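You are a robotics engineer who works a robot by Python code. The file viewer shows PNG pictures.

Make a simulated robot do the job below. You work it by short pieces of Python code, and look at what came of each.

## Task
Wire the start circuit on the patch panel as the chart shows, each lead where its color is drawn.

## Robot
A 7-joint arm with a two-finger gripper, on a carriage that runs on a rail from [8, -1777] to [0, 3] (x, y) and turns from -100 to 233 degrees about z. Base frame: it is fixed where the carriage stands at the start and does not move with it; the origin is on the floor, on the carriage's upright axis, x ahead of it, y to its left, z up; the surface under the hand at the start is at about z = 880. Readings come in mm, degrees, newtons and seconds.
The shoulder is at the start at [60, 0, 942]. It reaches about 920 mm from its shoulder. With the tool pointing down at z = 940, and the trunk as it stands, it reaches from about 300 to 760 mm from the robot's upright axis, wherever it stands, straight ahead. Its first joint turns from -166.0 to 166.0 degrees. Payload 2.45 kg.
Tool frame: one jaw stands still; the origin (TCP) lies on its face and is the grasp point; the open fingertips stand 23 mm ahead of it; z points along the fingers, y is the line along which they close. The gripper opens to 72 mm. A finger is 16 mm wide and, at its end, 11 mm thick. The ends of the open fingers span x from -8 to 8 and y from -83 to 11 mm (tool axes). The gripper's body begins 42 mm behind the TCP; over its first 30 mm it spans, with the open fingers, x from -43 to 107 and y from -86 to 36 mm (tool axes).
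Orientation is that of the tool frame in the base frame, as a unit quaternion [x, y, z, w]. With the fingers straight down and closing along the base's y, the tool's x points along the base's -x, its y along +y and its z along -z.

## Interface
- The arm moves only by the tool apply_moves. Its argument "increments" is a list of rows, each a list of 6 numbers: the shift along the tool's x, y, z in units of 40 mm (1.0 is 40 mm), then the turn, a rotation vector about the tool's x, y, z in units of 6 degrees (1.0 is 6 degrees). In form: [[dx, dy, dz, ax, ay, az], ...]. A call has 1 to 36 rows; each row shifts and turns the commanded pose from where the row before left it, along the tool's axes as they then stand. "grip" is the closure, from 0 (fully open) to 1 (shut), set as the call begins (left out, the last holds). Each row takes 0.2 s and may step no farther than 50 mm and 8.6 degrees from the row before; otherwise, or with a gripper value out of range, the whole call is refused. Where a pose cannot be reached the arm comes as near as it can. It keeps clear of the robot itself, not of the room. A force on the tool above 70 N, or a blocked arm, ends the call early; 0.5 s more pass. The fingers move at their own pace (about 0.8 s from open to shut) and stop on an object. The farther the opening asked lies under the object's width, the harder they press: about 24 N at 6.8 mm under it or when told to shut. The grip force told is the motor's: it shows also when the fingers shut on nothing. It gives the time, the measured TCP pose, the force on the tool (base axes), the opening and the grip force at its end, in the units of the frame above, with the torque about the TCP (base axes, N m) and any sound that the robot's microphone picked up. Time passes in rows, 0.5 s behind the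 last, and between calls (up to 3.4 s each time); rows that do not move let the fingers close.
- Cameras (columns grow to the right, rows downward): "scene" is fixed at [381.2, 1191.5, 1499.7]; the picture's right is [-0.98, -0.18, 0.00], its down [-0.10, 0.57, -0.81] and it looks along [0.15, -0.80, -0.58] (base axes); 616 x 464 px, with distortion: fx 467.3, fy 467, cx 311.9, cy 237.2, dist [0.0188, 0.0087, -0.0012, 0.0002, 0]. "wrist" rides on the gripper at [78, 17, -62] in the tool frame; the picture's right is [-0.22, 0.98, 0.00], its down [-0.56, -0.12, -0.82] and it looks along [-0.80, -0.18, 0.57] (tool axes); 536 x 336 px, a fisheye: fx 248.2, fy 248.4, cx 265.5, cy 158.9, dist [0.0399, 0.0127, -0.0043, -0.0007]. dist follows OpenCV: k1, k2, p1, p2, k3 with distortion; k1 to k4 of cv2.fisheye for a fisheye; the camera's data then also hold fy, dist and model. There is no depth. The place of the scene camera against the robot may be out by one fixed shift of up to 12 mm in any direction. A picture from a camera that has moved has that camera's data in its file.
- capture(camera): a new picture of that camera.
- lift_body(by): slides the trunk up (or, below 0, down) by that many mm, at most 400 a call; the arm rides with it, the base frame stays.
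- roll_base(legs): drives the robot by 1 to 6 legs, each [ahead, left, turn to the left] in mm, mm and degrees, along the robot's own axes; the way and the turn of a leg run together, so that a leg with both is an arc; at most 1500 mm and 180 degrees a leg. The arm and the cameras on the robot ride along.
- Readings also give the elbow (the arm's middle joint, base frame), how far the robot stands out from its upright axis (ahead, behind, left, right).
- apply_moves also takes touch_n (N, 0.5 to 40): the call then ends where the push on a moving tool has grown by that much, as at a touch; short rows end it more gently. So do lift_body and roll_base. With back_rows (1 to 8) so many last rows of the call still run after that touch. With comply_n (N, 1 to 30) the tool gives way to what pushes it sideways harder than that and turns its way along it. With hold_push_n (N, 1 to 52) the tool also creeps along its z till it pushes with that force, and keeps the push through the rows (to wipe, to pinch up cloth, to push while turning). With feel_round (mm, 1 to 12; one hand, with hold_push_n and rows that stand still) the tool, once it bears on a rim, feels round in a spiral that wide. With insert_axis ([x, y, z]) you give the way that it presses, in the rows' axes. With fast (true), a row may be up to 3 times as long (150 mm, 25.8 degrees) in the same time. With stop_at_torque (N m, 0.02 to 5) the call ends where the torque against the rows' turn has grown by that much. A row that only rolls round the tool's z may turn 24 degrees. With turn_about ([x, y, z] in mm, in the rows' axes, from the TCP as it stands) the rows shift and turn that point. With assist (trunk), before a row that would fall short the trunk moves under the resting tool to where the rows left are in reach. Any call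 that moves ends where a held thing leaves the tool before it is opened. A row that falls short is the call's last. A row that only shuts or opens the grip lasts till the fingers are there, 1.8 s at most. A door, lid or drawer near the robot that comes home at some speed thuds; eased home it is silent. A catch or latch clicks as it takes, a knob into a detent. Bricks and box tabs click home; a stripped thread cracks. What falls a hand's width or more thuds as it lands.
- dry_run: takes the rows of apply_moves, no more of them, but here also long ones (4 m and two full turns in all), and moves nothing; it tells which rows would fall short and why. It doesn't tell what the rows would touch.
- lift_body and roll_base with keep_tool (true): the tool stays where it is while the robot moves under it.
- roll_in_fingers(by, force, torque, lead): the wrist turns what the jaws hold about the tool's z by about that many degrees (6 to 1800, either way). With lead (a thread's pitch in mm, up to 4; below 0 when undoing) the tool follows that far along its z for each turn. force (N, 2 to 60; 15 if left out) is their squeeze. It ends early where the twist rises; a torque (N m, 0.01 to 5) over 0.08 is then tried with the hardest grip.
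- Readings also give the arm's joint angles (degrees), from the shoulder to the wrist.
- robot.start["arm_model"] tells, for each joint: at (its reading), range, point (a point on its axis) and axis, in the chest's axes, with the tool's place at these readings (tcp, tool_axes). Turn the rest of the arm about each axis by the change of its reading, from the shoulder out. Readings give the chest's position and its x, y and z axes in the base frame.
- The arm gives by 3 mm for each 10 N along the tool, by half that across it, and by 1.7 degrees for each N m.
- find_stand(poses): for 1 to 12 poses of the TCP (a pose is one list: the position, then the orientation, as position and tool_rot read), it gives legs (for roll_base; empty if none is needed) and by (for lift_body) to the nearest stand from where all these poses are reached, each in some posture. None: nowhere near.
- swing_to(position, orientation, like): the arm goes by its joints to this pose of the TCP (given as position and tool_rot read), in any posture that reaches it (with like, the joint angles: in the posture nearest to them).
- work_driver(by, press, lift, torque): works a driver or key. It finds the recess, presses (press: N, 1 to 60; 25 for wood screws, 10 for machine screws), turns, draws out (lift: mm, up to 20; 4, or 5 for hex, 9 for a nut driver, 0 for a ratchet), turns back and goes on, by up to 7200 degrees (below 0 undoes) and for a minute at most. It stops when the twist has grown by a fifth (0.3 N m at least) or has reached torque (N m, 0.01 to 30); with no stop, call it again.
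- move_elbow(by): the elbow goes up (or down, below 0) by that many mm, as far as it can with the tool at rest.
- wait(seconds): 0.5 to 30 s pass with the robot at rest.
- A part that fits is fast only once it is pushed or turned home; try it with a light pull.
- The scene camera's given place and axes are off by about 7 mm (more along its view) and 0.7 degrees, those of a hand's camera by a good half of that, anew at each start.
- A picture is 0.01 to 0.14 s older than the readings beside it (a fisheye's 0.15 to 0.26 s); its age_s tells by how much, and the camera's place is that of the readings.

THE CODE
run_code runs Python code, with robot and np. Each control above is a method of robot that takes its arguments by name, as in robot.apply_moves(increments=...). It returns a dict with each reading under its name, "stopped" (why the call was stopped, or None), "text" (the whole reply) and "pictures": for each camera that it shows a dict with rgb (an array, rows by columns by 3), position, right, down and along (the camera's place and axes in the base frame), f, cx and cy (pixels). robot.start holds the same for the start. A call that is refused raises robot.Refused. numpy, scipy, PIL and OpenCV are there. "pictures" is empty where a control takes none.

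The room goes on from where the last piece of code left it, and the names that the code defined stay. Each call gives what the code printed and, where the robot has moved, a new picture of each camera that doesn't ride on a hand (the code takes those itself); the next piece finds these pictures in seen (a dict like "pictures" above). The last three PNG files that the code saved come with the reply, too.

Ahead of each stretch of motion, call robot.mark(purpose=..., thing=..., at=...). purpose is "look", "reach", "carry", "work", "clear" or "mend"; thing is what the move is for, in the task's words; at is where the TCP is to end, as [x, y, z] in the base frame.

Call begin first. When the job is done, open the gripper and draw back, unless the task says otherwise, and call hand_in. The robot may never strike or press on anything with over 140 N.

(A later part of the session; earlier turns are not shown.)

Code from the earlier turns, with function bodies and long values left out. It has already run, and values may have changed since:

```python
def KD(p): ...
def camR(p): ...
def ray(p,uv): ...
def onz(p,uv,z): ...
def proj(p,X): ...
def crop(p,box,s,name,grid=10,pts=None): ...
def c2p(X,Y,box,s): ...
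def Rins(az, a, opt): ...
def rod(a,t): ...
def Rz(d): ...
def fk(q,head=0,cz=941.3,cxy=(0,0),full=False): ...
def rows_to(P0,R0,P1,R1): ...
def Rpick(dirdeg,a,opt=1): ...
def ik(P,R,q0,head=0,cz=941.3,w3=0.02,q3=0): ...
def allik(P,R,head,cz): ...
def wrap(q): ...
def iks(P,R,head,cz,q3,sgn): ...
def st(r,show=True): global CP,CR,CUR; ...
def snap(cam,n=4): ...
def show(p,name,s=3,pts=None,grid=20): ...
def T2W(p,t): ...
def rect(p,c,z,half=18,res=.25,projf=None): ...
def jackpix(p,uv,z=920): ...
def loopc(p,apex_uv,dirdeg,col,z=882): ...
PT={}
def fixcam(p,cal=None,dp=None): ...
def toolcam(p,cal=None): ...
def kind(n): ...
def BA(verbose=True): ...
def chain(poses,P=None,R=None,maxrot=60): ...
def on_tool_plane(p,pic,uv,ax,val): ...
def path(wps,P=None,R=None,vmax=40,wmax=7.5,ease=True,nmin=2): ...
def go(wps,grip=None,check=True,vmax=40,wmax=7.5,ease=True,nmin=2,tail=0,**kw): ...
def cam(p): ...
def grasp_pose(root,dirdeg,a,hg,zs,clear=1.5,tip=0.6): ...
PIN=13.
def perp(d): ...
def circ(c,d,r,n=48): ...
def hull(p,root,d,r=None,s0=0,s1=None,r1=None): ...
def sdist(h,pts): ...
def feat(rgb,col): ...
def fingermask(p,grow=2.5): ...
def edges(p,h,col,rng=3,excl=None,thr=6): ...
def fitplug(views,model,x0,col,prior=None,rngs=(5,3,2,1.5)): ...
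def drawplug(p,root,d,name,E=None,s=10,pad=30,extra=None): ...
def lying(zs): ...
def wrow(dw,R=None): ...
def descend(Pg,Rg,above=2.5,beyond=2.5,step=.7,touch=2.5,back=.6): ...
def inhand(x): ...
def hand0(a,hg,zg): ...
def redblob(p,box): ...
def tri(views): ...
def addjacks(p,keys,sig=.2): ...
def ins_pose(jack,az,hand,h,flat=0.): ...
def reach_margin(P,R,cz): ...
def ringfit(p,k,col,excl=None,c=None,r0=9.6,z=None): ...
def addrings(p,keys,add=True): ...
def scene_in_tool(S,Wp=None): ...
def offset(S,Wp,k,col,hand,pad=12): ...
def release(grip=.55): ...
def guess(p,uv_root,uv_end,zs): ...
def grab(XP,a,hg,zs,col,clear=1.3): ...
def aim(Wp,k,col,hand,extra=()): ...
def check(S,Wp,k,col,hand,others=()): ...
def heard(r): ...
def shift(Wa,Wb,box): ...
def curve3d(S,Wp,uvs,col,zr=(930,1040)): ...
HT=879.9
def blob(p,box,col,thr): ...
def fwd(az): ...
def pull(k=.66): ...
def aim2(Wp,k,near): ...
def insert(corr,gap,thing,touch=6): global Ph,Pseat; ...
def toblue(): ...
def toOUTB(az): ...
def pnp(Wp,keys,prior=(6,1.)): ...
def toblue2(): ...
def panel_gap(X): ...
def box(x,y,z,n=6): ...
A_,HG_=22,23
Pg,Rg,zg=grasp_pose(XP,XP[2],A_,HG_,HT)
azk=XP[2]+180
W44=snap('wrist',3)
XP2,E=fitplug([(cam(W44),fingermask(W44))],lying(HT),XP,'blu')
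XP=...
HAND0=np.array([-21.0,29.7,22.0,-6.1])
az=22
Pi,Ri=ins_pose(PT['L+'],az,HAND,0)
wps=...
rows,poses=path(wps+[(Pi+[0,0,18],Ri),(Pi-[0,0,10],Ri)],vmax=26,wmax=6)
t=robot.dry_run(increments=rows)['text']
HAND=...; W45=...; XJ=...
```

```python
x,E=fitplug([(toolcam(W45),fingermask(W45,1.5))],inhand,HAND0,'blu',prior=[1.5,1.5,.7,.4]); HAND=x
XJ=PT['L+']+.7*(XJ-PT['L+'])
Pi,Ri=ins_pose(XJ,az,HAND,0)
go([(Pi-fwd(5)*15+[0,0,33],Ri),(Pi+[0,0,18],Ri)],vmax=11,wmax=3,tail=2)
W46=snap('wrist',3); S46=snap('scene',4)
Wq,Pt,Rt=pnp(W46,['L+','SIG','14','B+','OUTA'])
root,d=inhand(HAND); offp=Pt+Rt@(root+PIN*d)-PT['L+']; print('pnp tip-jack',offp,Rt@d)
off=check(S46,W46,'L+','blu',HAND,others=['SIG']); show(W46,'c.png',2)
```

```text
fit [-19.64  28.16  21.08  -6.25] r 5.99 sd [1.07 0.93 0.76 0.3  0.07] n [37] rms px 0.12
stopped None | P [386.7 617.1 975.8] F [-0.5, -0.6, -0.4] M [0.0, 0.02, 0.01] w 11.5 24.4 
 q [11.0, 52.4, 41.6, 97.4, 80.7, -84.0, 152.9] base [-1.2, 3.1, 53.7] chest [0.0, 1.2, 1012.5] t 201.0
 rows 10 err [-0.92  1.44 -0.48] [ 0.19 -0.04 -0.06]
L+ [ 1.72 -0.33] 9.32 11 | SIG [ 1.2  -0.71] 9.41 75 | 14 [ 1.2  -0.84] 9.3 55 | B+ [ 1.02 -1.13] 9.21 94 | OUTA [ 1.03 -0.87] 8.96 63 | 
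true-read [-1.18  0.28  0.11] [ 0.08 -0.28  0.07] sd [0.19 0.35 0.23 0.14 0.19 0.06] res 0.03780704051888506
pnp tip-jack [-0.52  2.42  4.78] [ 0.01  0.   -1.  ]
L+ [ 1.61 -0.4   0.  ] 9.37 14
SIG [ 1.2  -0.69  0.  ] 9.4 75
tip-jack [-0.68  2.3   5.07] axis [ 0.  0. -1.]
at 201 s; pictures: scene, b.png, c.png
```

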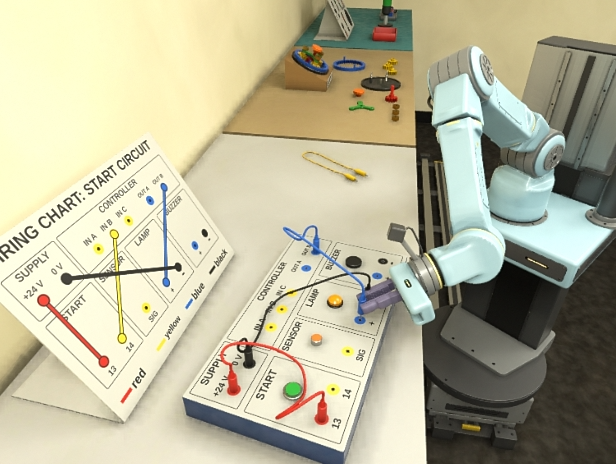

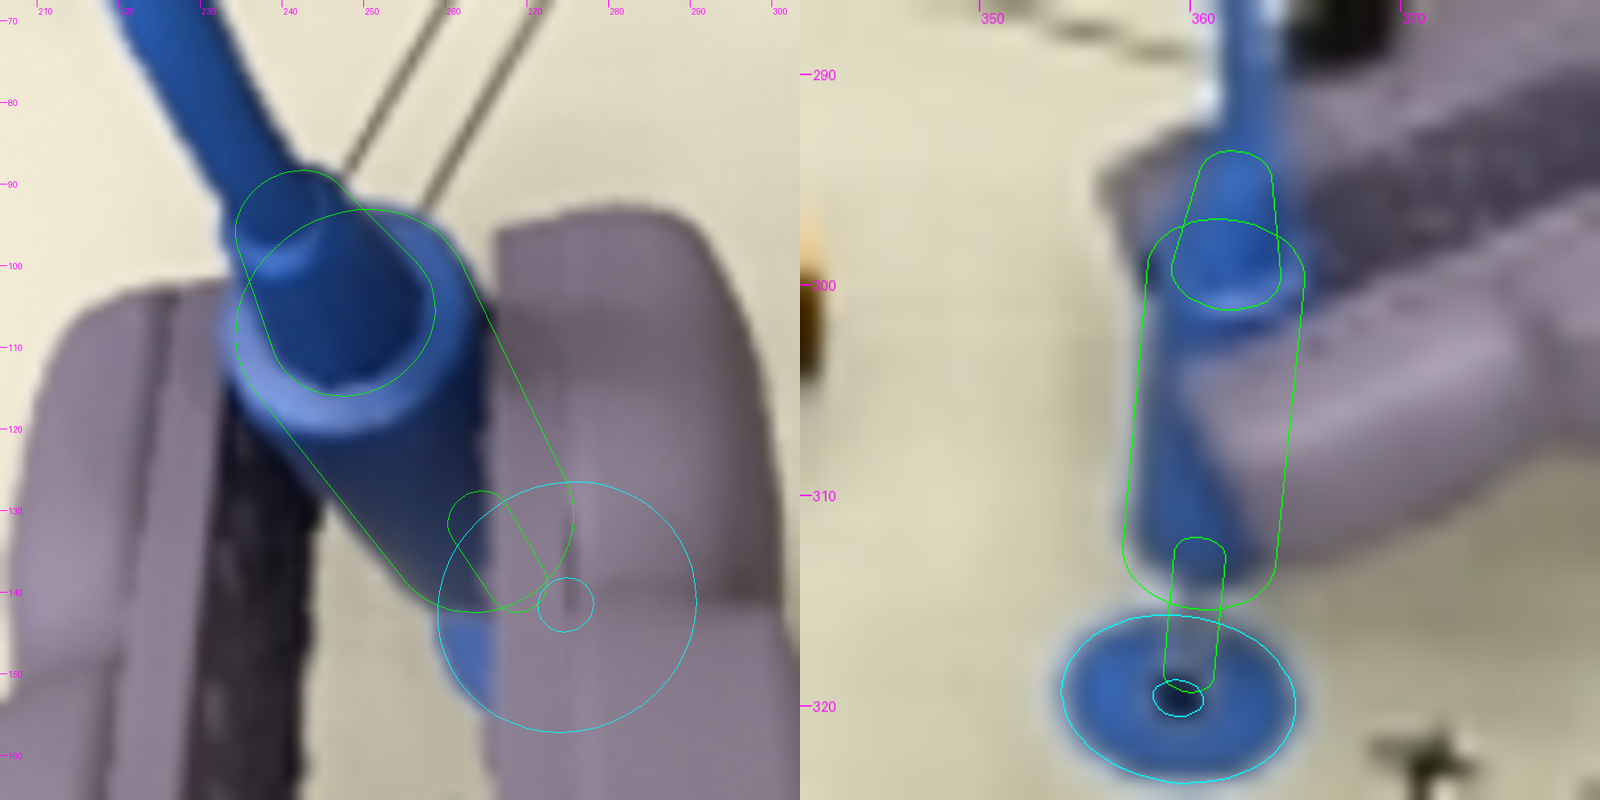

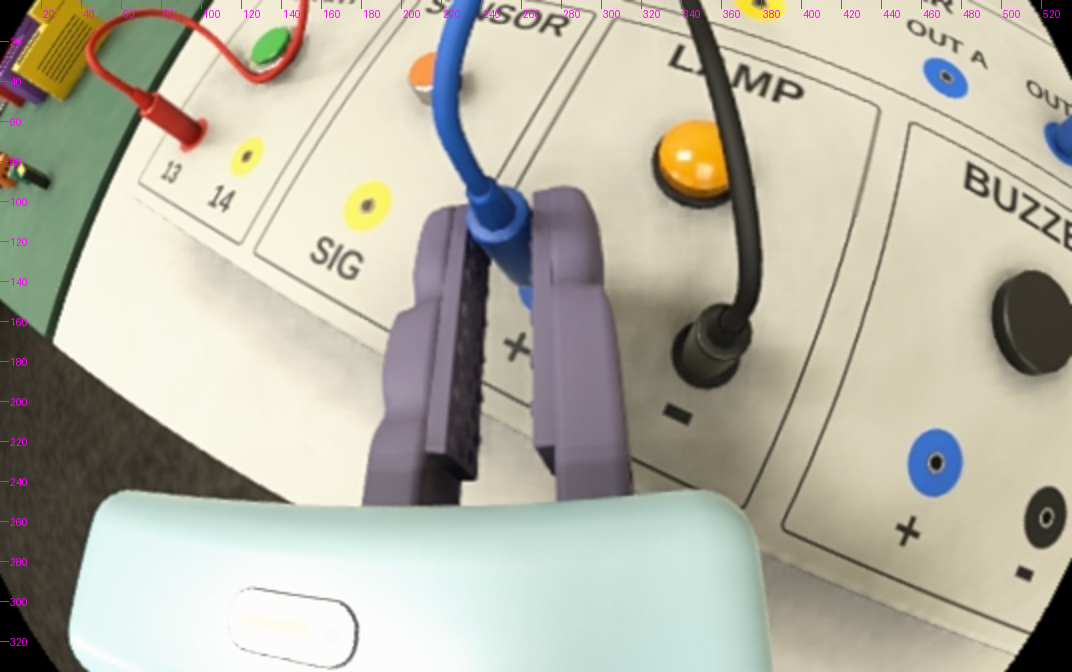

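```python
import inspect
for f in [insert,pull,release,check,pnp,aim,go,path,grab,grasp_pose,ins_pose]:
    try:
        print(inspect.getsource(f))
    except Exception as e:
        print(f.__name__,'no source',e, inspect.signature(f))
print(CP,HAND)
W=snap('wrist',1) if False else W
```

```text
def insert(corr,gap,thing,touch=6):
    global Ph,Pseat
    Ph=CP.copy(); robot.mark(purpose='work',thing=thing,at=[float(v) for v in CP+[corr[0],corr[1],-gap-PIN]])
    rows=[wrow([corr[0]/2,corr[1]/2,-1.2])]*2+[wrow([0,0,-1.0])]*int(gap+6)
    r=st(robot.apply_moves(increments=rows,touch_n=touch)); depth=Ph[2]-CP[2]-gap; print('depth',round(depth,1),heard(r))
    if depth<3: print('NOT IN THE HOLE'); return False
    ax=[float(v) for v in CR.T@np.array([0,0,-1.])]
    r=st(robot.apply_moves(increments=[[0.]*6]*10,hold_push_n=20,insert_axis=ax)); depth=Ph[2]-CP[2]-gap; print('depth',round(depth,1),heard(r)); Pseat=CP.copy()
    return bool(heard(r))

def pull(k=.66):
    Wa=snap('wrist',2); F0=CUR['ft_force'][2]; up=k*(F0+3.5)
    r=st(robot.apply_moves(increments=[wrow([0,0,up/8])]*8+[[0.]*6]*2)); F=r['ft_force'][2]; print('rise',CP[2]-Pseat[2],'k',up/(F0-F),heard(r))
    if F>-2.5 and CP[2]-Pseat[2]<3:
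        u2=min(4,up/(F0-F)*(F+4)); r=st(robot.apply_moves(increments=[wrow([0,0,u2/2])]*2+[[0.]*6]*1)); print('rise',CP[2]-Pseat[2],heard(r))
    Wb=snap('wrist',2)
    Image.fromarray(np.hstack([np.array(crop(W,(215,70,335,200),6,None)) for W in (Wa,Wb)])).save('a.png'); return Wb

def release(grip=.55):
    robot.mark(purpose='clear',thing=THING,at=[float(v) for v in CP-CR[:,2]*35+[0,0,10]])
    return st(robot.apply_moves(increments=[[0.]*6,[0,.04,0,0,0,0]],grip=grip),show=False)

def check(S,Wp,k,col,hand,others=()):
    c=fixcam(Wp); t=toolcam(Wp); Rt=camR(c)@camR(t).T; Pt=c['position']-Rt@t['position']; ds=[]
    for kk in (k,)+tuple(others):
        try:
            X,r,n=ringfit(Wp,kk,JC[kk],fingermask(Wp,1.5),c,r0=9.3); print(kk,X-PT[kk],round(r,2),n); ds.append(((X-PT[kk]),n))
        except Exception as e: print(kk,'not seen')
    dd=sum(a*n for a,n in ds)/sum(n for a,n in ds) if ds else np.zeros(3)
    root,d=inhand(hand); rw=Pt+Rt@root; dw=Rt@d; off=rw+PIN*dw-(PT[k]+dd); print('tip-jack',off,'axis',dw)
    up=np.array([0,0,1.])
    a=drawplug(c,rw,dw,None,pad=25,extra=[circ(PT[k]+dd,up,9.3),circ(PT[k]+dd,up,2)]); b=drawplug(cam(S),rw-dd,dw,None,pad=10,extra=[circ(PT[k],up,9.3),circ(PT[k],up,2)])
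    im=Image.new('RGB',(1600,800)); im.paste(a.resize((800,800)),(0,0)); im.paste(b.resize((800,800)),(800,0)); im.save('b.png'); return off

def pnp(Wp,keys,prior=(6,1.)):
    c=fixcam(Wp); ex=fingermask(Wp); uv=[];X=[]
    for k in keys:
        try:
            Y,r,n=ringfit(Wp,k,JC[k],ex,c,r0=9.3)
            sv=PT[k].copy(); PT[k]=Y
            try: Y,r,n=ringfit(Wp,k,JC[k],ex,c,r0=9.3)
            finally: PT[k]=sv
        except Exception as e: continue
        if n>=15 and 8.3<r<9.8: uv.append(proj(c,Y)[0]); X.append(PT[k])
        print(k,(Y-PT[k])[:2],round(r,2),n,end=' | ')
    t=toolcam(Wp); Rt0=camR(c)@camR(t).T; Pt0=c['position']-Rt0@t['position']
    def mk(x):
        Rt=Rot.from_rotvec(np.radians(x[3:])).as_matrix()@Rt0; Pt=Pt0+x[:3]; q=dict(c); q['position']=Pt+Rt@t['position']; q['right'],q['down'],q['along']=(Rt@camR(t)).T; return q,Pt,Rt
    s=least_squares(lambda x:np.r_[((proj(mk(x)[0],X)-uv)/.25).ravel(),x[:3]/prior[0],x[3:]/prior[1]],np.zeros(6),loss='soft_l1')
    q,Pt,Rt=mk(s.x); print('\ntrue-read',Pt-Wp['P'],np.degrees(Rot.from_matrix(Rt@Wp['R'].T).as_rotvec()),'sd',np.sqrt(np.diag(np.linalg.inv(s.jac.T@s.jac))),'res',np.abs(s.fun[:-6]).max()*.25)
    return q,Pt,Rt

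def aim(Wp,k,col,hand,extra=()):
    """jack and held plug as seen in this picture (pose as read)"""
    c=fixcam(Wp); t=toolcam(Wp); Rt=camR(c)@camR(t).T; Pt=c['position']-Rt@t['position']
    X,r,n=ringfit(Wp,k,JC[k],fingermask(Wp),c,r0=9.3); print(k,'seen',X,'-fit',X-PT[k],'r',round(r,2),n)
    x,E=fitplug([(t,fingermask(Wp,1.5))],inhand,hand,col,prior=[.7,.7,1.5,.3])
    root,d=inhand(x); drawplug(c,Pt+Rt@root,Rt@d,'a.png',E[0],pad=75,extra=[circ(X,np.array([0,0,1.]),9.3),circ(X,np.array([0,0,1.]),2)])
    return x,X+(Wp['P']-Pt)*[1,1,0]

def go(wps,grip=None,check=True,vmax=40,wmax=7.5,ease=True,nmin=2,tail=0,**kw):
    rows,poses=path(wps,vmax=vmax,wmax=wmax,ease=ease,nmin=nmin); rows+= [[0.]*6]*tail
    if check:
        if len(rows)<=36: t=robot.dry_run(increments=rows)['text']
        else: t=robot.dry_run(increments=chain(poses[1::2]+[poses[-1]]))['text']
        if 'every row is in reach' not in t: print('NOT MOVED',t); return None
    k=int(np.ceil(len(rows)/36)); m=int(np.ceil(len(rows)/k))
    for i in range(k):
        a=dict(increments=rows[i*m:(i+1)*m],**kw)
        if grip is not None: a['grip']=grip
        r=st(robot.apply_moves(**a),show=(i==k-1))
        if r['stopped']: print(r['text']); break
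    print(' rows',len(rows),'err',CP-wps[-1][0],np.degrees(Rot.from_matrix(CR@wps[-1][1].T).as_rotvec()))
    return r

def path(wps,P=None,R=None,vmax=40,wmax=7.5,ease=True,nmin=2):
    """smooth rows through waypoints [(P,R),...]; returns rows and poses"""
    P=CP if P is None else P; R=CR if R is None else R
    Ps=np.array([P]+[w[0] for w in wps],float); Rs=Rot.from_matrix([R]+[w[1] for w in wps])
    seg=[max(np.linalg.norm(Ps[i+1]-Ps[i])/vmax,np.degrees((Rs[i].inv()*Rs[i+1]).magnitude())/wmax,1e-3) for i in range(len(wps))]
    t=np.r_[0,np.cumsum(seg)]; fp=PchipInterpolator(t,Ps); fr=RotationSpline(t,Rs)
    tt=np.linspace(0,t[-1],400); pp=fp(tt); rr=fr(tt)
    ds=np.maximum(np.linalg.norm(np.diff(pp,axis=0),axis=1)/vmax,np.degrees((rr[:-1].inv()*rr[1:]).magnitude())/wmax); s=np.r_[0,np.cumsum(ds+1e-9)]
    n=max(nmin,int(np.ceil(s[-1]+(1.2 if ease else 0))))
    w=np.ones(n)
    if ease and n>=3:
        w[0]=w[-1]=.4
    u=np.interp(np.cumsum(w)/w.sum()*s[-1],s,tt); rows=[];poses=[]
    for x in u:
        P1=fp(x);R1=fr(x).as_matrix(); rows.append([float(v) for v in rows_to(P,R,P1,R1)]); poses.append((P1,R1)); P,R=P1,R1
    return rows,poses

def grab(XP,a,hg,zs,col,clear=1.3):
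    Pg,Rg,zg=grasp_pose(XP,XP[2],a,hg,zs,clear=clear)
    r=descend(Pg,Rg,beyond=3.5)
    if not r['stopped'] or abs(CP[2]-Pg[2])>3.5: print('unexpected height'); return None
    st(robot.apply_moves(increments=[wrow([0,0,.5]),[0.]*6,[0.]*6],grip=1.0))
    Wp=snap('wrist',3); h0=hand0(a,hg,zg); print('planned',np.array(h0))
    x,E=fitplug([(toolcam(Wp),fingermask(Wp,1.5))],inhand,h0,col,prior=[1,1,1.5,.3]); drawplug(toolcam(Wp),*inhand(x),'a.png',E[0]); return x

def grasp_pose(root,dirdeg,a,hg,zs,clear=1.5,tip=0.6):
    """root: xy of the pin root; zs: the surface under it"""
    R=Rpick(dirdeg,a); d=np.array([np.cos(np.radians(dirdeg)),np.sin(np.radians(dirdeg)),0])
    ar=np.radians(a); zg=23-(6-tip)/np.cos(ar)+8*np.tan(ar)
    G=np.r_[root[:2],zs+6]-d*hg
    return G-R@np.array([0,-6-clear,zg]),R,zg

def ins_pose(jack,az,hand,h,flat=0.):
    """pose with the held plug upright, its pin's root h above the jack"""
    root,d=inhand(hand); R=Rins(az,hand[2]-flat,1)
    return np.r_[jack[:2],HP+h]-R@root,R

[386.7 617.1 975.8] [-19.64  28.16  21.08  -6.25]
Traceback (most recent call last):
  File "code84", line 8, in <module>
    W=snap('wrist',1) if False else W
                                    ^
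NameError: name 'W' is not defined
at 201 s; pictures: none, as the robot has not moved
```

```python
W=snap('wrist',4); S=snap('scene',4)
q,Pt,Rt=pnp(W,['L+','SIG','14','B+','OUTA'])
root,d=inhand(HAND); tip=Pt+Rt@(root+PIN*d); print('tip-jack pnp',tip-PT['L+'],Rt@d)
off=check(S,W,'L+','blu',HAND,others=['SIG'])
show(W,'a.png',2)
```

```text
L+ [ 1.63 -0.38] 9.32 11 | SIG [ 1.2  -0.73] 9.41 75 | 14 [ 1.27 -0.81] 9.25 55 | B+ [ 1.01 -1.13] 9.2 94 | OUTA [ 1.04 -0.85] 8.99 63 | 
true-read [-1.2   0.28  0.12] [ 0.08 -0.28  0.07] sd [0.19 0.36 0.23 0.14 0.19 0.06] res 0.06747313379139541
tip-jack pnp [-0.53  2.42  4.78] [ 0.01  0.   -1.  ]
L+ [ 1.38 -0.56  0.  ] 9.33 12
SIG [ 1.2  -0.74  0.  ] 9.41 75
tip-jack [-0.64  2.37  5.07] axis [ 0.  0. -1.]
at 201 s; pictures: b.png, a.png
```

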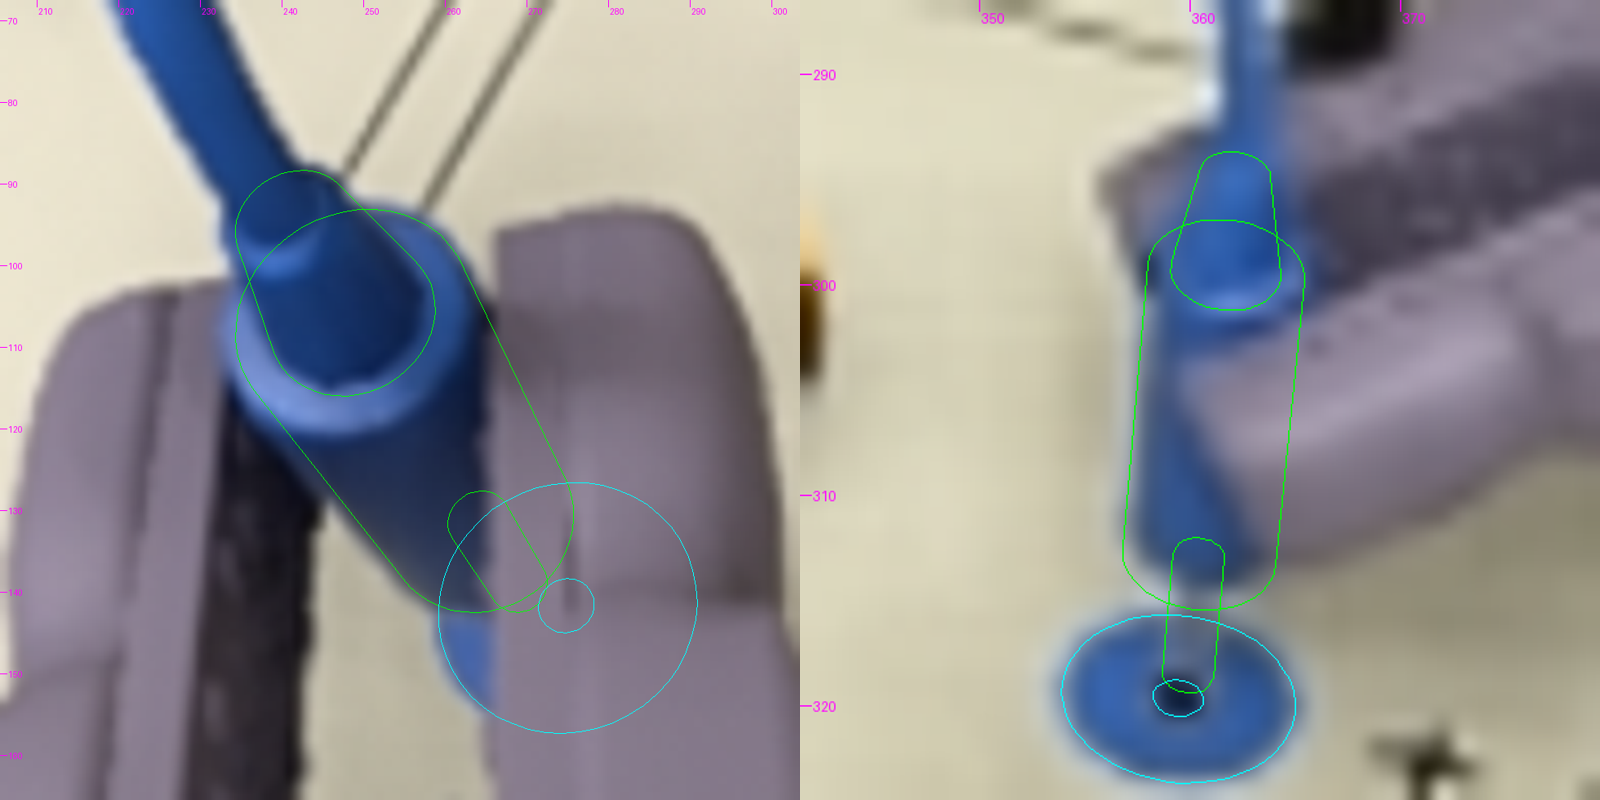

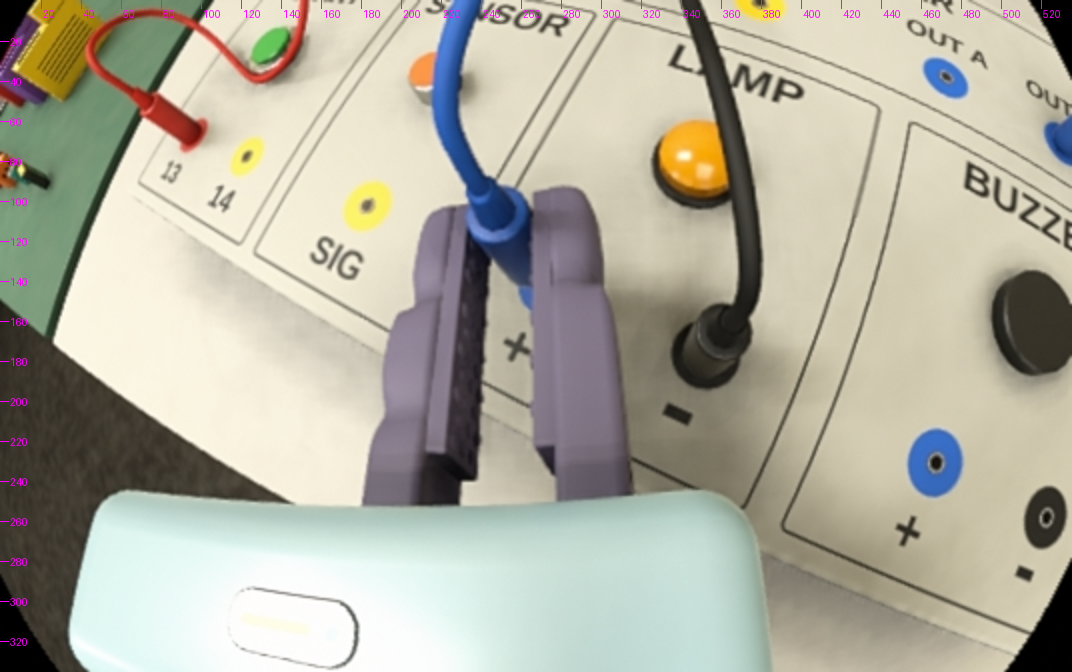

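```python
robot.mark(purpose='carry',thing='blue lead to LAMP +',at=[float(v) for v in CP+[.7,-2.4,-2]])
r=st(robot.apply_moves(increments=[wrow([.35,-1.2,-1.])]*2))
W=snap('wrist',4); S=snap('scene',4)
q,Pt,Rt=pnp(W,['L+','SIG','14','B+','OUTA'])
root,d=inhand(HAND); tip=Pt+Rt@(root+PIN*d); print('tip-jack pnp',tip-PT['L+'],Rt@d)
off=check(S,W,'L+','blu',HAND,others=['SIG'])
```

```text
stopped None | P [387.1 614.8 974.6] F [-0.6, 0.2, -0.9] M [-0.02, 0.01, -0.01] w 11.5 23.4 
 q [11.2, 52.3, 41.5, 98.1, 80.4, -84.1, 153.5] base [-1.2, 3.1, 53.7] chest [-0.1, 1.2, 1012.5] t 201.8
L+ [ 0.8  -1.14] 9.3 18 | SIG [ 0.88 -0.82] 9.48 76 | 14 [ 1.03 -0.45] 9.32 54 | B+ [ 0.54 -2.06] 9.24 95 | OUTA [ 1.12 -1.84] 9.02 63 | 
true-read [-1.09  0.6  -0.16] [ 0.07 -0.26  0.09] sd [0.15 0.19 0.18 0.09 0.15 0.05] res 0.04159739598986789
tip-jack pnp [-0.05  0.44  3.3 ] [ 0.01  0.   -1.  ]
L+ [ 0.79 -1.13  0.  ] 9.32 18
SIG [ 0.88 -0.81  0.  ] 9.48 76
tip-jack [-0.34 -0.07  4.19] axis [ 0.  0. -1.]
at 202 s; pictures: scene, b.png
```

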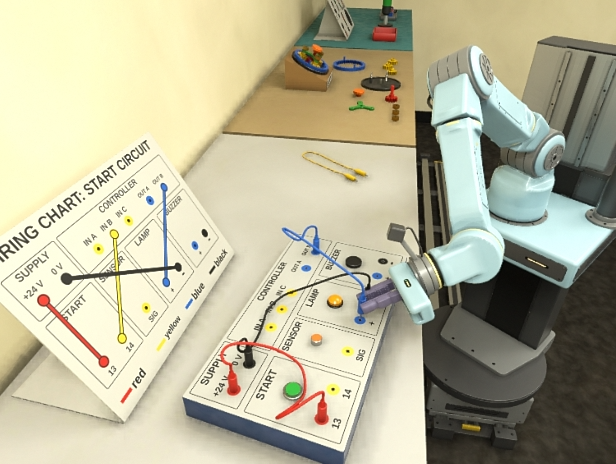

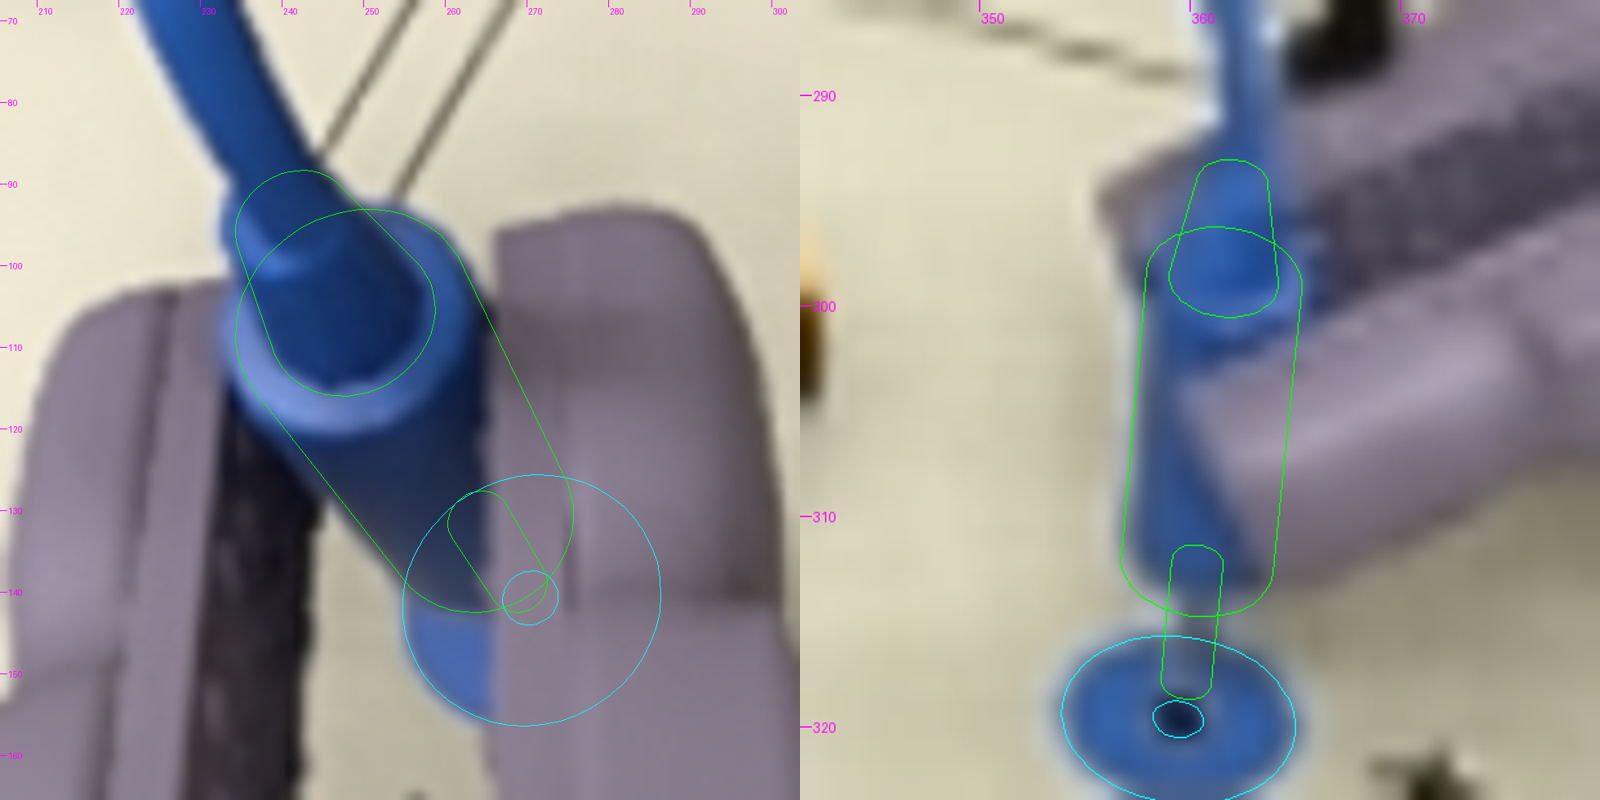

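```python
ok=insert([0.15,-0.25],3.6,'blue lead into LAMP +')
print(ok)
if ok: Wb=pull(.42)
```

```text
stopped None | P [386.7 615.3 963.6] F [0.4, 0.9, 2.3] M [0.05, 0.0, 0.02] w 11.5 24.3 
 q [10.7, 53.4, 40.7, 98.0, 79.6, -84.4, 154.8] base [-1.2, 3.1, 53.7] chest [-0.1, 1.2, 1012.5] t 204.4
depth 7.4 []
stopped None | P [389.1 616.3 955.1] F [-0.9, -2.1, 20.1] M [0.14, -0.19, 0.01] w 11.5 24.1 
 q [10.1, 54.3, 39.8, 98.1, 78.5, -85.3, 156.8] base [-1.2, 3.1, 53.7] chest [-1.3, -1.7, 1011.5] t 206.5
depth 15.9 ['heard: snap']
True
stopped None | P [388.4 616.1 956.2] F [0.0, 0.3, -3.1] M [-0.02, 0.01, 0.0] w 11.5 24.1 
 q [10.2, 53.8, 39.9, 98.0, 79.4, -84.0, 155.2] base [-1.2, 3.1, 53.7] chest [0.3, -0.8, 1011.3] t 208.6
rise 1.1000000000000227 k 0.42724137931034484 []
at 209 s; pictures: scene, a.png
```

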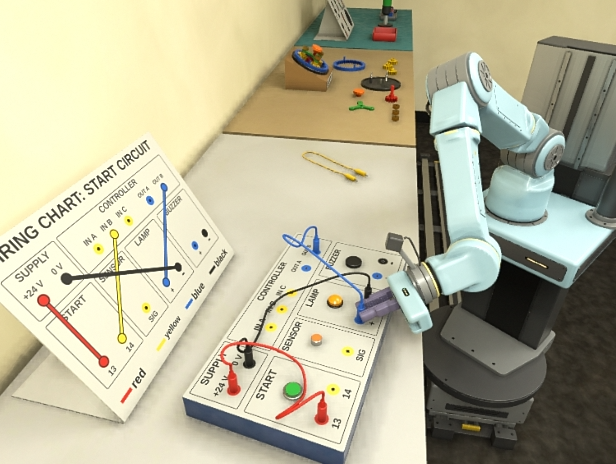

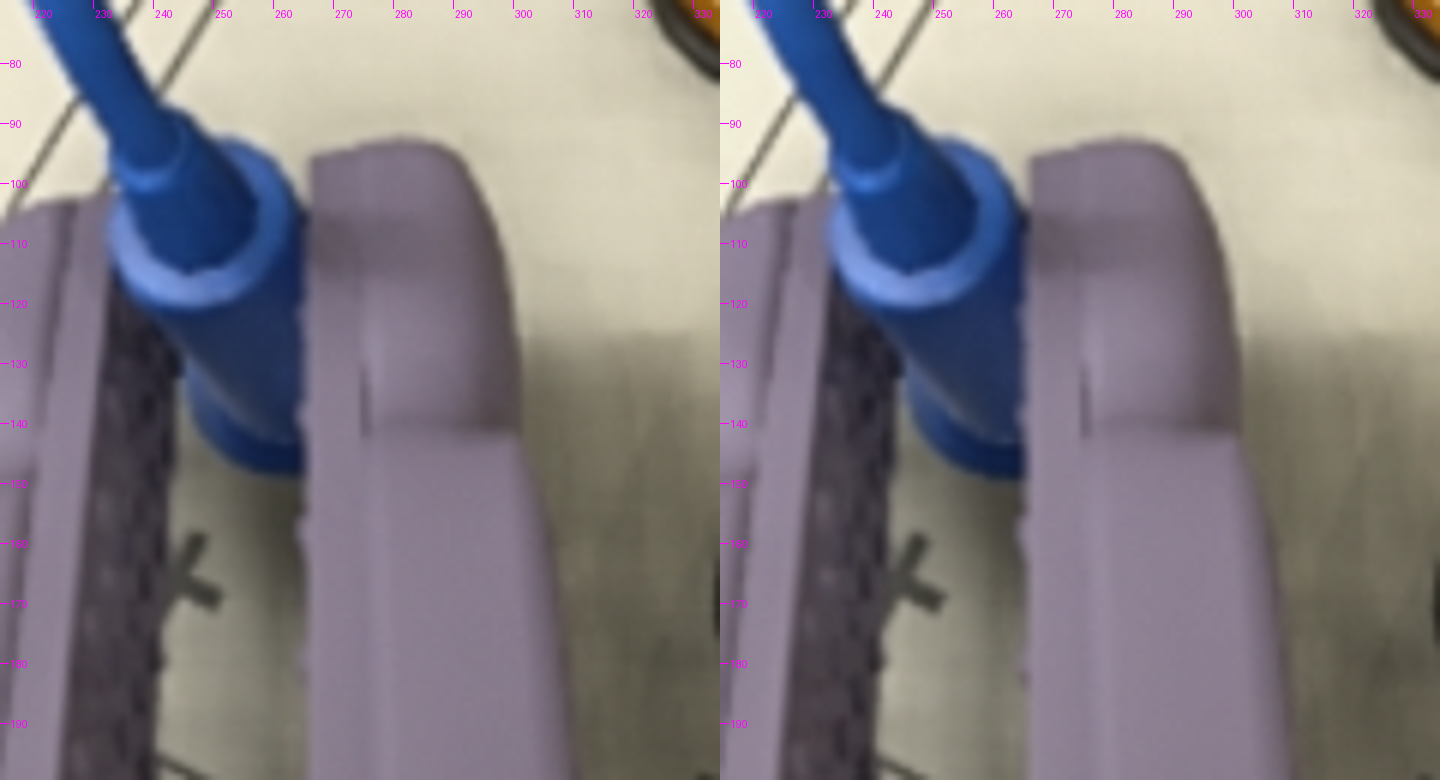

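```python
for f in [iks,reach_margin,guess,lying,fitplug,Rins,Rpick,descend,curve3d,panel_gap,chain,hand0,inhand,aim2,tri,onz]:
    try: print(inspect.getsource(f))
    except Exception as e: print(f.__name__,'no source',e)
S=snap('scene',6)
crop(S,(290,140,380,195),12,'a.png')
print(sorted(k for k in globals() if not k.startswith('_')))
```

```text
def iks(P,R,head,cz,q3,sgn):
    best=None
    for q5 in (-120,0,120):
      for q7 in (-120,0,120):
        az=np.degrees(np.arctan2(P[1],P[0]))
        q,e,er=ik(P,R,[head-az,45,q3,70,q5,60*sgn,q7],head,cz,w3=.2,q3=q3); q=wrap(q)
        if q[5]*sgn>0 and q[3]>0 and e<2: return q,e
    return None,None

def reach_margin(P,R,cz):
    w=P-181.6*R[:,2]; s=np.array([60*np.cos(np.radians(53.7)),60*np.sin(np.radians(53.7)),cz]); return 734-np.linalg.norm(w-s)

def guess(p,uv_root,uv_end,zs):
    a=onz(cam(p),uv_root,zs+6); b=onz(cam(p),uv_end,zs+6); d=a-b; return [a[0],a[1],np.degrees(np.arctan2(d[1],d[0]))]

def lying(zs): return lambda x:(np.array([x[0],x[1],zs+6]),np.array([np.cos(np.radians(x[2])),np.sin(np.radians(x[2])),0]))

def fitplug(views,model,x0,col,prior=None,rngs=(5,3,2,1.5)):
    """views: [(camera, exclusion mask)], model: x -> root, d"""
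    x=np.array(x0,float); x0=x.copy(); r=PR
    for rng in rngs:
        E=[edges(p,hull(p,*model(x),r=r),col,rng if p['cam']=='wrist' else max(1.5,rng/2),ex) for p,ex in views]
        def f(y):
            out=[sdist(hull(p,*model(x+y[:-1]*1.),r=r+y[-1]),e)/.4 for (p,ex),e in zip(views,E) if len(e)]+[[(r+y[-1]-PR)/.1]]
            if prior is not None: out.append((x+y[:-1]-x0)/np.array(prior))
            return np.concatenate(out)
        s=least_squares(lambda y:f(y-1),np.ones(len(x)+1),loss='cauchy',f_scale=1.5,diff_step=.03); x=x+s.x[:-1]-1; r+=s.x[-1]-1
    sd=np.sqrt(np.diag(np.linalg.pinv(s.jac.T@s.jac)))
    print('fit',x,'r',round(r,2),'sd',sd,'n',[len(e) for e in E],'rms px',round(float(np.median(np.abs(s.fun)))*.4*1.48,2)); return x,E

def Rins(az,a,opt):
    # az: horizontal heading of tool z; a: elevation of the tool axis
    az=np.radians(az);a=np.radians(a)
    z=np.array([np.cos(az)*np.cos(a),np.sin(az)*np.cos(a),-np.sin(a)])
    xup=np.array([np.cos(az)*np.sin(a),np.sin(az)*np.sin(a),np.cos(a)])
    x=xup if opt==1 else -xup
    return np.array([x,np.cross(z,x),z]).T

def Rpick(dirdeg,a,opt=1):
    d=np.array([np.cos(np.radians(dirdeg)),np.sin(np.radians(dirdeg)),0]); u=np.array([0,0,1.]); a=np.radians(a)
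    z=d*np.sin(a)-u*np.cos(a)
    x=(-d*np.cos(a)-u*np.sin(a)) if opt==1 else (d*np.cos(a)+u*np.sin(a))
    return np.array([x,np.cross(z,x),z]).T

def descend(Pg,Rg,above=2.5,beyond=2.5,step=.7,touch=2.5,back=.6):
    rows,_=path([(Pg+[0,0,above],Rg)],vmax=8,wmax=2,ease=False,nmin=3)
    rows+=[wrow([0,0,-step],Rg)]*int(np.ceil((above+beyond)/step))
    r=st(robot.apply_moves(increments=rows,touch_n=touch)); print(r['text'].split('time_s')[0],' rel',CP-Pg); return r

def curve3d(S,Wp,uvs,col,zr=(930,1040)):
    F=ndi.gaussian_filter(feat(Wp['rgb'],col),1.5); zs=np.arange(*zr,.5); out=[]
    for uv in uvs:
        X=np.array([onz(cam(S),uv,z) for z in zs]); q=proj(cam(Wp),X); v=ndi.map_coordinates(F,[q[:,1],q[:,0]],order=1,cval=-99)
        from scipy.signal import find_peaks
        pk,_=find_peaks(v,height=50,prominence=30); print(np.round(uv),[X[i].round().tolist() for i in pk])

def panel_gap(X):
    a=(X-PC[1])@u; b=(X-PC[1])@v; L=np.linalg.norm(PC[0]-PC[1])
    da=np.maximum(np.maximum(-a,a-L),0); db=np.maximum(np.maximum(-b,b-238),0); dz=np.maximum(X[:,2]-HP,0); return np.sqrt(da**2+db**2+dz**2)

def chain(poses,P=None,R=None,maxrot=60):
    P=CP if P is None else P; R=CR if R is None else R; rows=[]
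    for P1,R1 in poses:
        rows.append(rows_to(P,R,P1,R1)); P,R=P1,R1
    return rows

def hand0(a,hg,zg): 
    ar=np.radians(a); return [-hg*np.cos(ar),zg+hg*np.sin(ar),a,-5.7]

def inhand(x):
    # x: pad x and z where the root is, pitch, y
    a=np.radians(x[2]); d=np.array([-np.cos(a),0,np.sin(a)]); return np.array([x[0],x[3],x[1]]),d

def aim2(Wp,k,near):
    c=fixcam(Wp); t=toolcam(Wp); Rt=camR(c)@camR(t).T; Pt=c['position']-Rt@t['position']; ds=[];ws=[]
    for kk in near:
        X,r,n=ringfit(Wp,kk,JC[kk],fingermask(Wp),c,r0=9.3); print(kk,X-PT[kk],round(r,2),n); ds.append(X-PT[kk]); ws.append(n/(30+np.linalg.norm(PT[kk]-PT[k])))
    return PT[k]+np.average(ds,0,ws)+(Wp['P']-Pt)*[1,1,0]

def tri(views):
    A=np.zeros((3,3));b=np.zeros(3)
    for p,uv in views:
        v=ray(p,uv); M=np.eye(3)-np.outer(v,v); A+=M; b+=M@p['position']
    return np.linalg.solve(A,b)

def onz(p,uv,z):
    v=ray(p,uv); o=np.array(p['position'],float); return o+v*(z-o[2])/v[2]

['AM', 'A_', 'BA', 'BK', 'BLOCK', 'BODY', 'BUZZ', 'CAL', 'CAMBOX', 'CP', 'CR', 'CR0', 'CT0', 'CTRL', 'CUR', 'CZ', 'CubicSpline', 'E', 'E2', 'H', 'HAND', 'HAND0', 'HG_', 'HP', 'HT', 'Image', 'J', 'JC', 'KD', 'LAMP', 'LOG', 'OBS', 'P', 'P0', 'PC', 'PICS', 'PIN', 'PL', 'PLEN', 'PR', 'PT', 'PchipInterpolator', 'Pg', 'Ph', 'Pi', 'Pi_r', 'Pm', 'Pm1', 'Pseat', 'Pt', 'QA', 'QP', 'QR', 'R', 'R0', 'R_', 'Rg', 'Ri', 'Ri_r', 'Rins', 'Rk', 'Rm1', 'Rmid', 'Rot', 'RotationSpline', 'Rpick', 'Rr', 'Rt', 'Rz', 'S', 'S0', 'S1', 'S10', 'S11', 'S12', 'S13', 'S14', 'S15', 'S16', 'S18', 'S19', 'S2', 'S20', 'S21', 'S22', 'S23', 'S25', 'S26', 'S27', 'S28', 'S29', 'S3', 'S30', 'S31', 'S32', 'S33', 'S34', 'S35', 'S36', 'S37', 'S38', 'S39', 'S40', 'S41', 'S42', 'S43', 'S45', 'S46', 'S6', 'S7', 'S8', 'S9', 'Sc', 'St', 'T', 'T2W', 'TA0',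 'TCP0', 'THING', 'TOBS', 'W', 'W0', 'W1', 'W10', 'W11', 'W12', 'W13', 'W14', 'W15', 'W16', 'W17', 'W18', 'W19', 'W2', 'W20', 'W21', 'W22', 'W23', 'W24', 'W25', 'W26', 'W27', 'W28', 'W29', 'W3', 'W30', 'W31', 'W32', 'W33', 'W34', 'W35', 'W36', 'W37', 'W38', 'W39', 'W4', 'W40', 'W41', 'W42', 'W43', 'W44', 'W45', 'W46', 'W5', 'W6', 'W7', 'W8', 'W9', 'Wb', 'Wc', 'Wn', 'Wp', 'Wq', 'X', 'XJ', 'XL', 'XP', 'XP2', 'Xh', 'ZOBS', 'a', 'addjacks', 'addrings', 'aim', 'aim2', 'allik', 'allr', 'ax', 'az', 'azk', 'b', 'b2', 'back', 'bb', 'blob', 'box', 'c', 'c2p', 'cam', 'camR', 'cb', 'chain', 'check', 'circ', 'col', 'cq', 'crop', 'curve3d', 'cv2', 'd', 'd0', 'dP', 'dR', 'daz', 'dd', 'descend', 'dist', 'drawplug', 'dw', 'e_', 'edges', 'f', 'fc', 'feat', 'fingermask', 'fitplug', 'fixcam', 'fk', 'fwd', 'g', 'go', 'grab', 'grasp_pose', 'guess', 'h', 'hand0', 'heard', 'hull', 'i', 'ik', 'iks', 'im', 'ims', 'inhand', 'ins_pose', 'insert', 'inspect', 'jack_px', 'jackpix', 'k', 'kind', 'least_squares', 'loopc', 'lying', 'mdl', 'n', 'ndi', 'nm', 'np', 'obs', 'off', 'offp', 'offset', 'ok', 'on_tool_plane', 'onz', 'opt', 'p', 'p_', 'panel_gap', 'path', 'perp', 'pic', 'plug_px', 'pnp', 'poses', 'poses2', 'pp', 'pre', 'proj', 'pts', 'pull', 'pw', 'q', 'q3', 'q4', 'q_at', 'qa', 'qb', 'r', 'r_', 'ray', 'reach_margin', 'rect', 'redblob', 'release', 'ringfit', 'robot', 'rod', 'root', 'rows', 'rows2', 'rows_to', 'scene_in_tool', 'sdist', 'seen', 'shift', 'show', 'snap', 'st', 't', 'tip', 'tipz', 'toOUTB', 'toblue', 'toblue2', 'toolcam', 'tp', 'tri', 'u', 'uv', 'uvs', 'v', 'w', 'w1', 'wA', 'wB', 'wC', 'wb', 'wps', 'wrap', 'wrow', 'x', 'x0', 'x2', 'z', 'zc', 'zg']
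at 209 s; pictures: a.png
```

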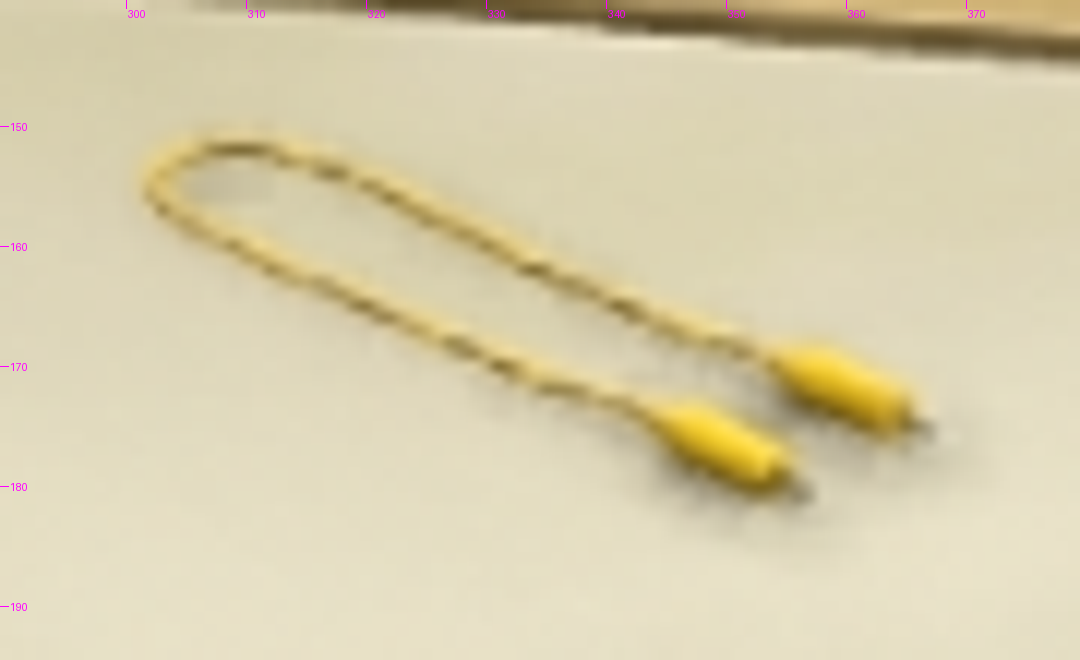

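```python
box=(290,140,380,195)
Y1,E=fitplug([(cam(S),None)],lying(HT),guess(S,c2p(778,475,box,12),c2p(680,425,box,12),HT),'yel')
Y2,E=fitplug([(cam(S),None)],lying(HT),guess(S,c2p(900,415,box,12),c2p(800,368,box,12),HT),'yel')
for p_ in [(640,415),(400,320),(150,185),(240,148),(500,255),(760,358)]: print(onz(cam(S),c2p(*p_,box,12),HT+2).round())
crop(S,(190,215,430,445),5,'a.png')
W=snap('wrist',4); show(W,'b.png',2)
print(PT)
```

```text
fit [466.66  52.81 139.01] r 5.48 sd [0.73 1.15 3.23 0.29] n [25] rms px 0.22
fit [440.33  18.92 141.37] r 5.92 sd [0.67 1.15 3.13 0.13] n [28] rms px 0.31
[499.  20. 882.]
[562. -18. 882.]
[636. -81. 882.]
[ 617. -107.  882.]
[543. -58. 882.]
[475. -14. 882.]
{'0V': array([558.75, 749.33, 929.83]), '13': array([436.65, 822.06, 929.83]), '14': array([427.76, 772.83, 929.83]), '24V': array([567.54, 798.44, 929.83]), 'B+': array([379.98, 507.28, 929.83]), 'B-': array([371.45, 460.05, 929.83]), 'INA': array([544.51, 670.62, 929.83]), 'INB': array([536.45, 626.42, 929.83]), 'INC': array([528.52, 582.09, 929.83]), 'L+': array([401.74, 628.16, 929.83]), 'L-': array([393.22, 580.86, 929.83]), 'OUTA': array([515.31, 508.22, 929.83]), 'OUTB': array([505.57, 454.17, 929.83]), 'P_c1': array([636.89, 819.94, 929.83]), 'P_c4': array([558.53, 390.11, 929.83]), 'SIG': array([414.51, 699.05, 929.83]), 'c0V': array([ 814.63,  752.82, 1062.7 ]), 'cB+': array([734.84, 510.84, 957.69]), 'cB-': array([731.41, 467.22, 957.47]), 'cINA': array([ 809.17,  679.72, 1062.94]), 'cINB': array([ 805.55,  638.56, 1063.07]), 'cINC': array([ 802.32,  597.68, 1063.01]), 'cL+': array([743.83, 622.92, 957.29]), 'cL-': array([740.06, 579.98, 957.41]), 'cOUTA': array([ 797.09,  529.01, 1062.9 ]), 'cOUTB': array([ 793.06,  479.12, 1062.82]), 'cSIG': array([748.52, 689.11, 957.47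]), 'cback': array([874.31, 411.3 , 884.3 ]), 'ccorner': array([687.39, 429.04, 882.33]), 'l_blk': array([636.81, 224.93, 882.04]), 'l_red': array([617.68, 178.1 , 882.04]), 'l_yel': array([617.14, -90.89, 882.04]), 'p_blkend': array([496.26, 316.87, 886.24]), 'p_blkend2': array([478.04, 279.27, 886.24]), 'p_blkroot': array([459.33, 335.94, 886.24]), 't_c1': array([637.  , 819.83, 880.24]), 't_c4': array([558.57, 390.11, 880.24]), 'p_blu_far_end': array([395.71,  55.39, 886.24]), 'p_blu_far_root': array([354.62,  45.6 , 886.24]), 'p_blu_near_end': array([386.44,  95.77, 886.24]), 'p_blu_near_root': array([345.23,  86.47, 886.24]), 'p_red_far_end': array([449.26, 171.04, 886.24]), 'p_red_far_root': array([409.02, 173.96, 886.24]), 'p_red_near_end': array([452.69, 212.71, 886.24]), 'p_red_near_root': array([412.48, 215.82, 886.24])}
at 209 s; pictures: a.png, b.png
```

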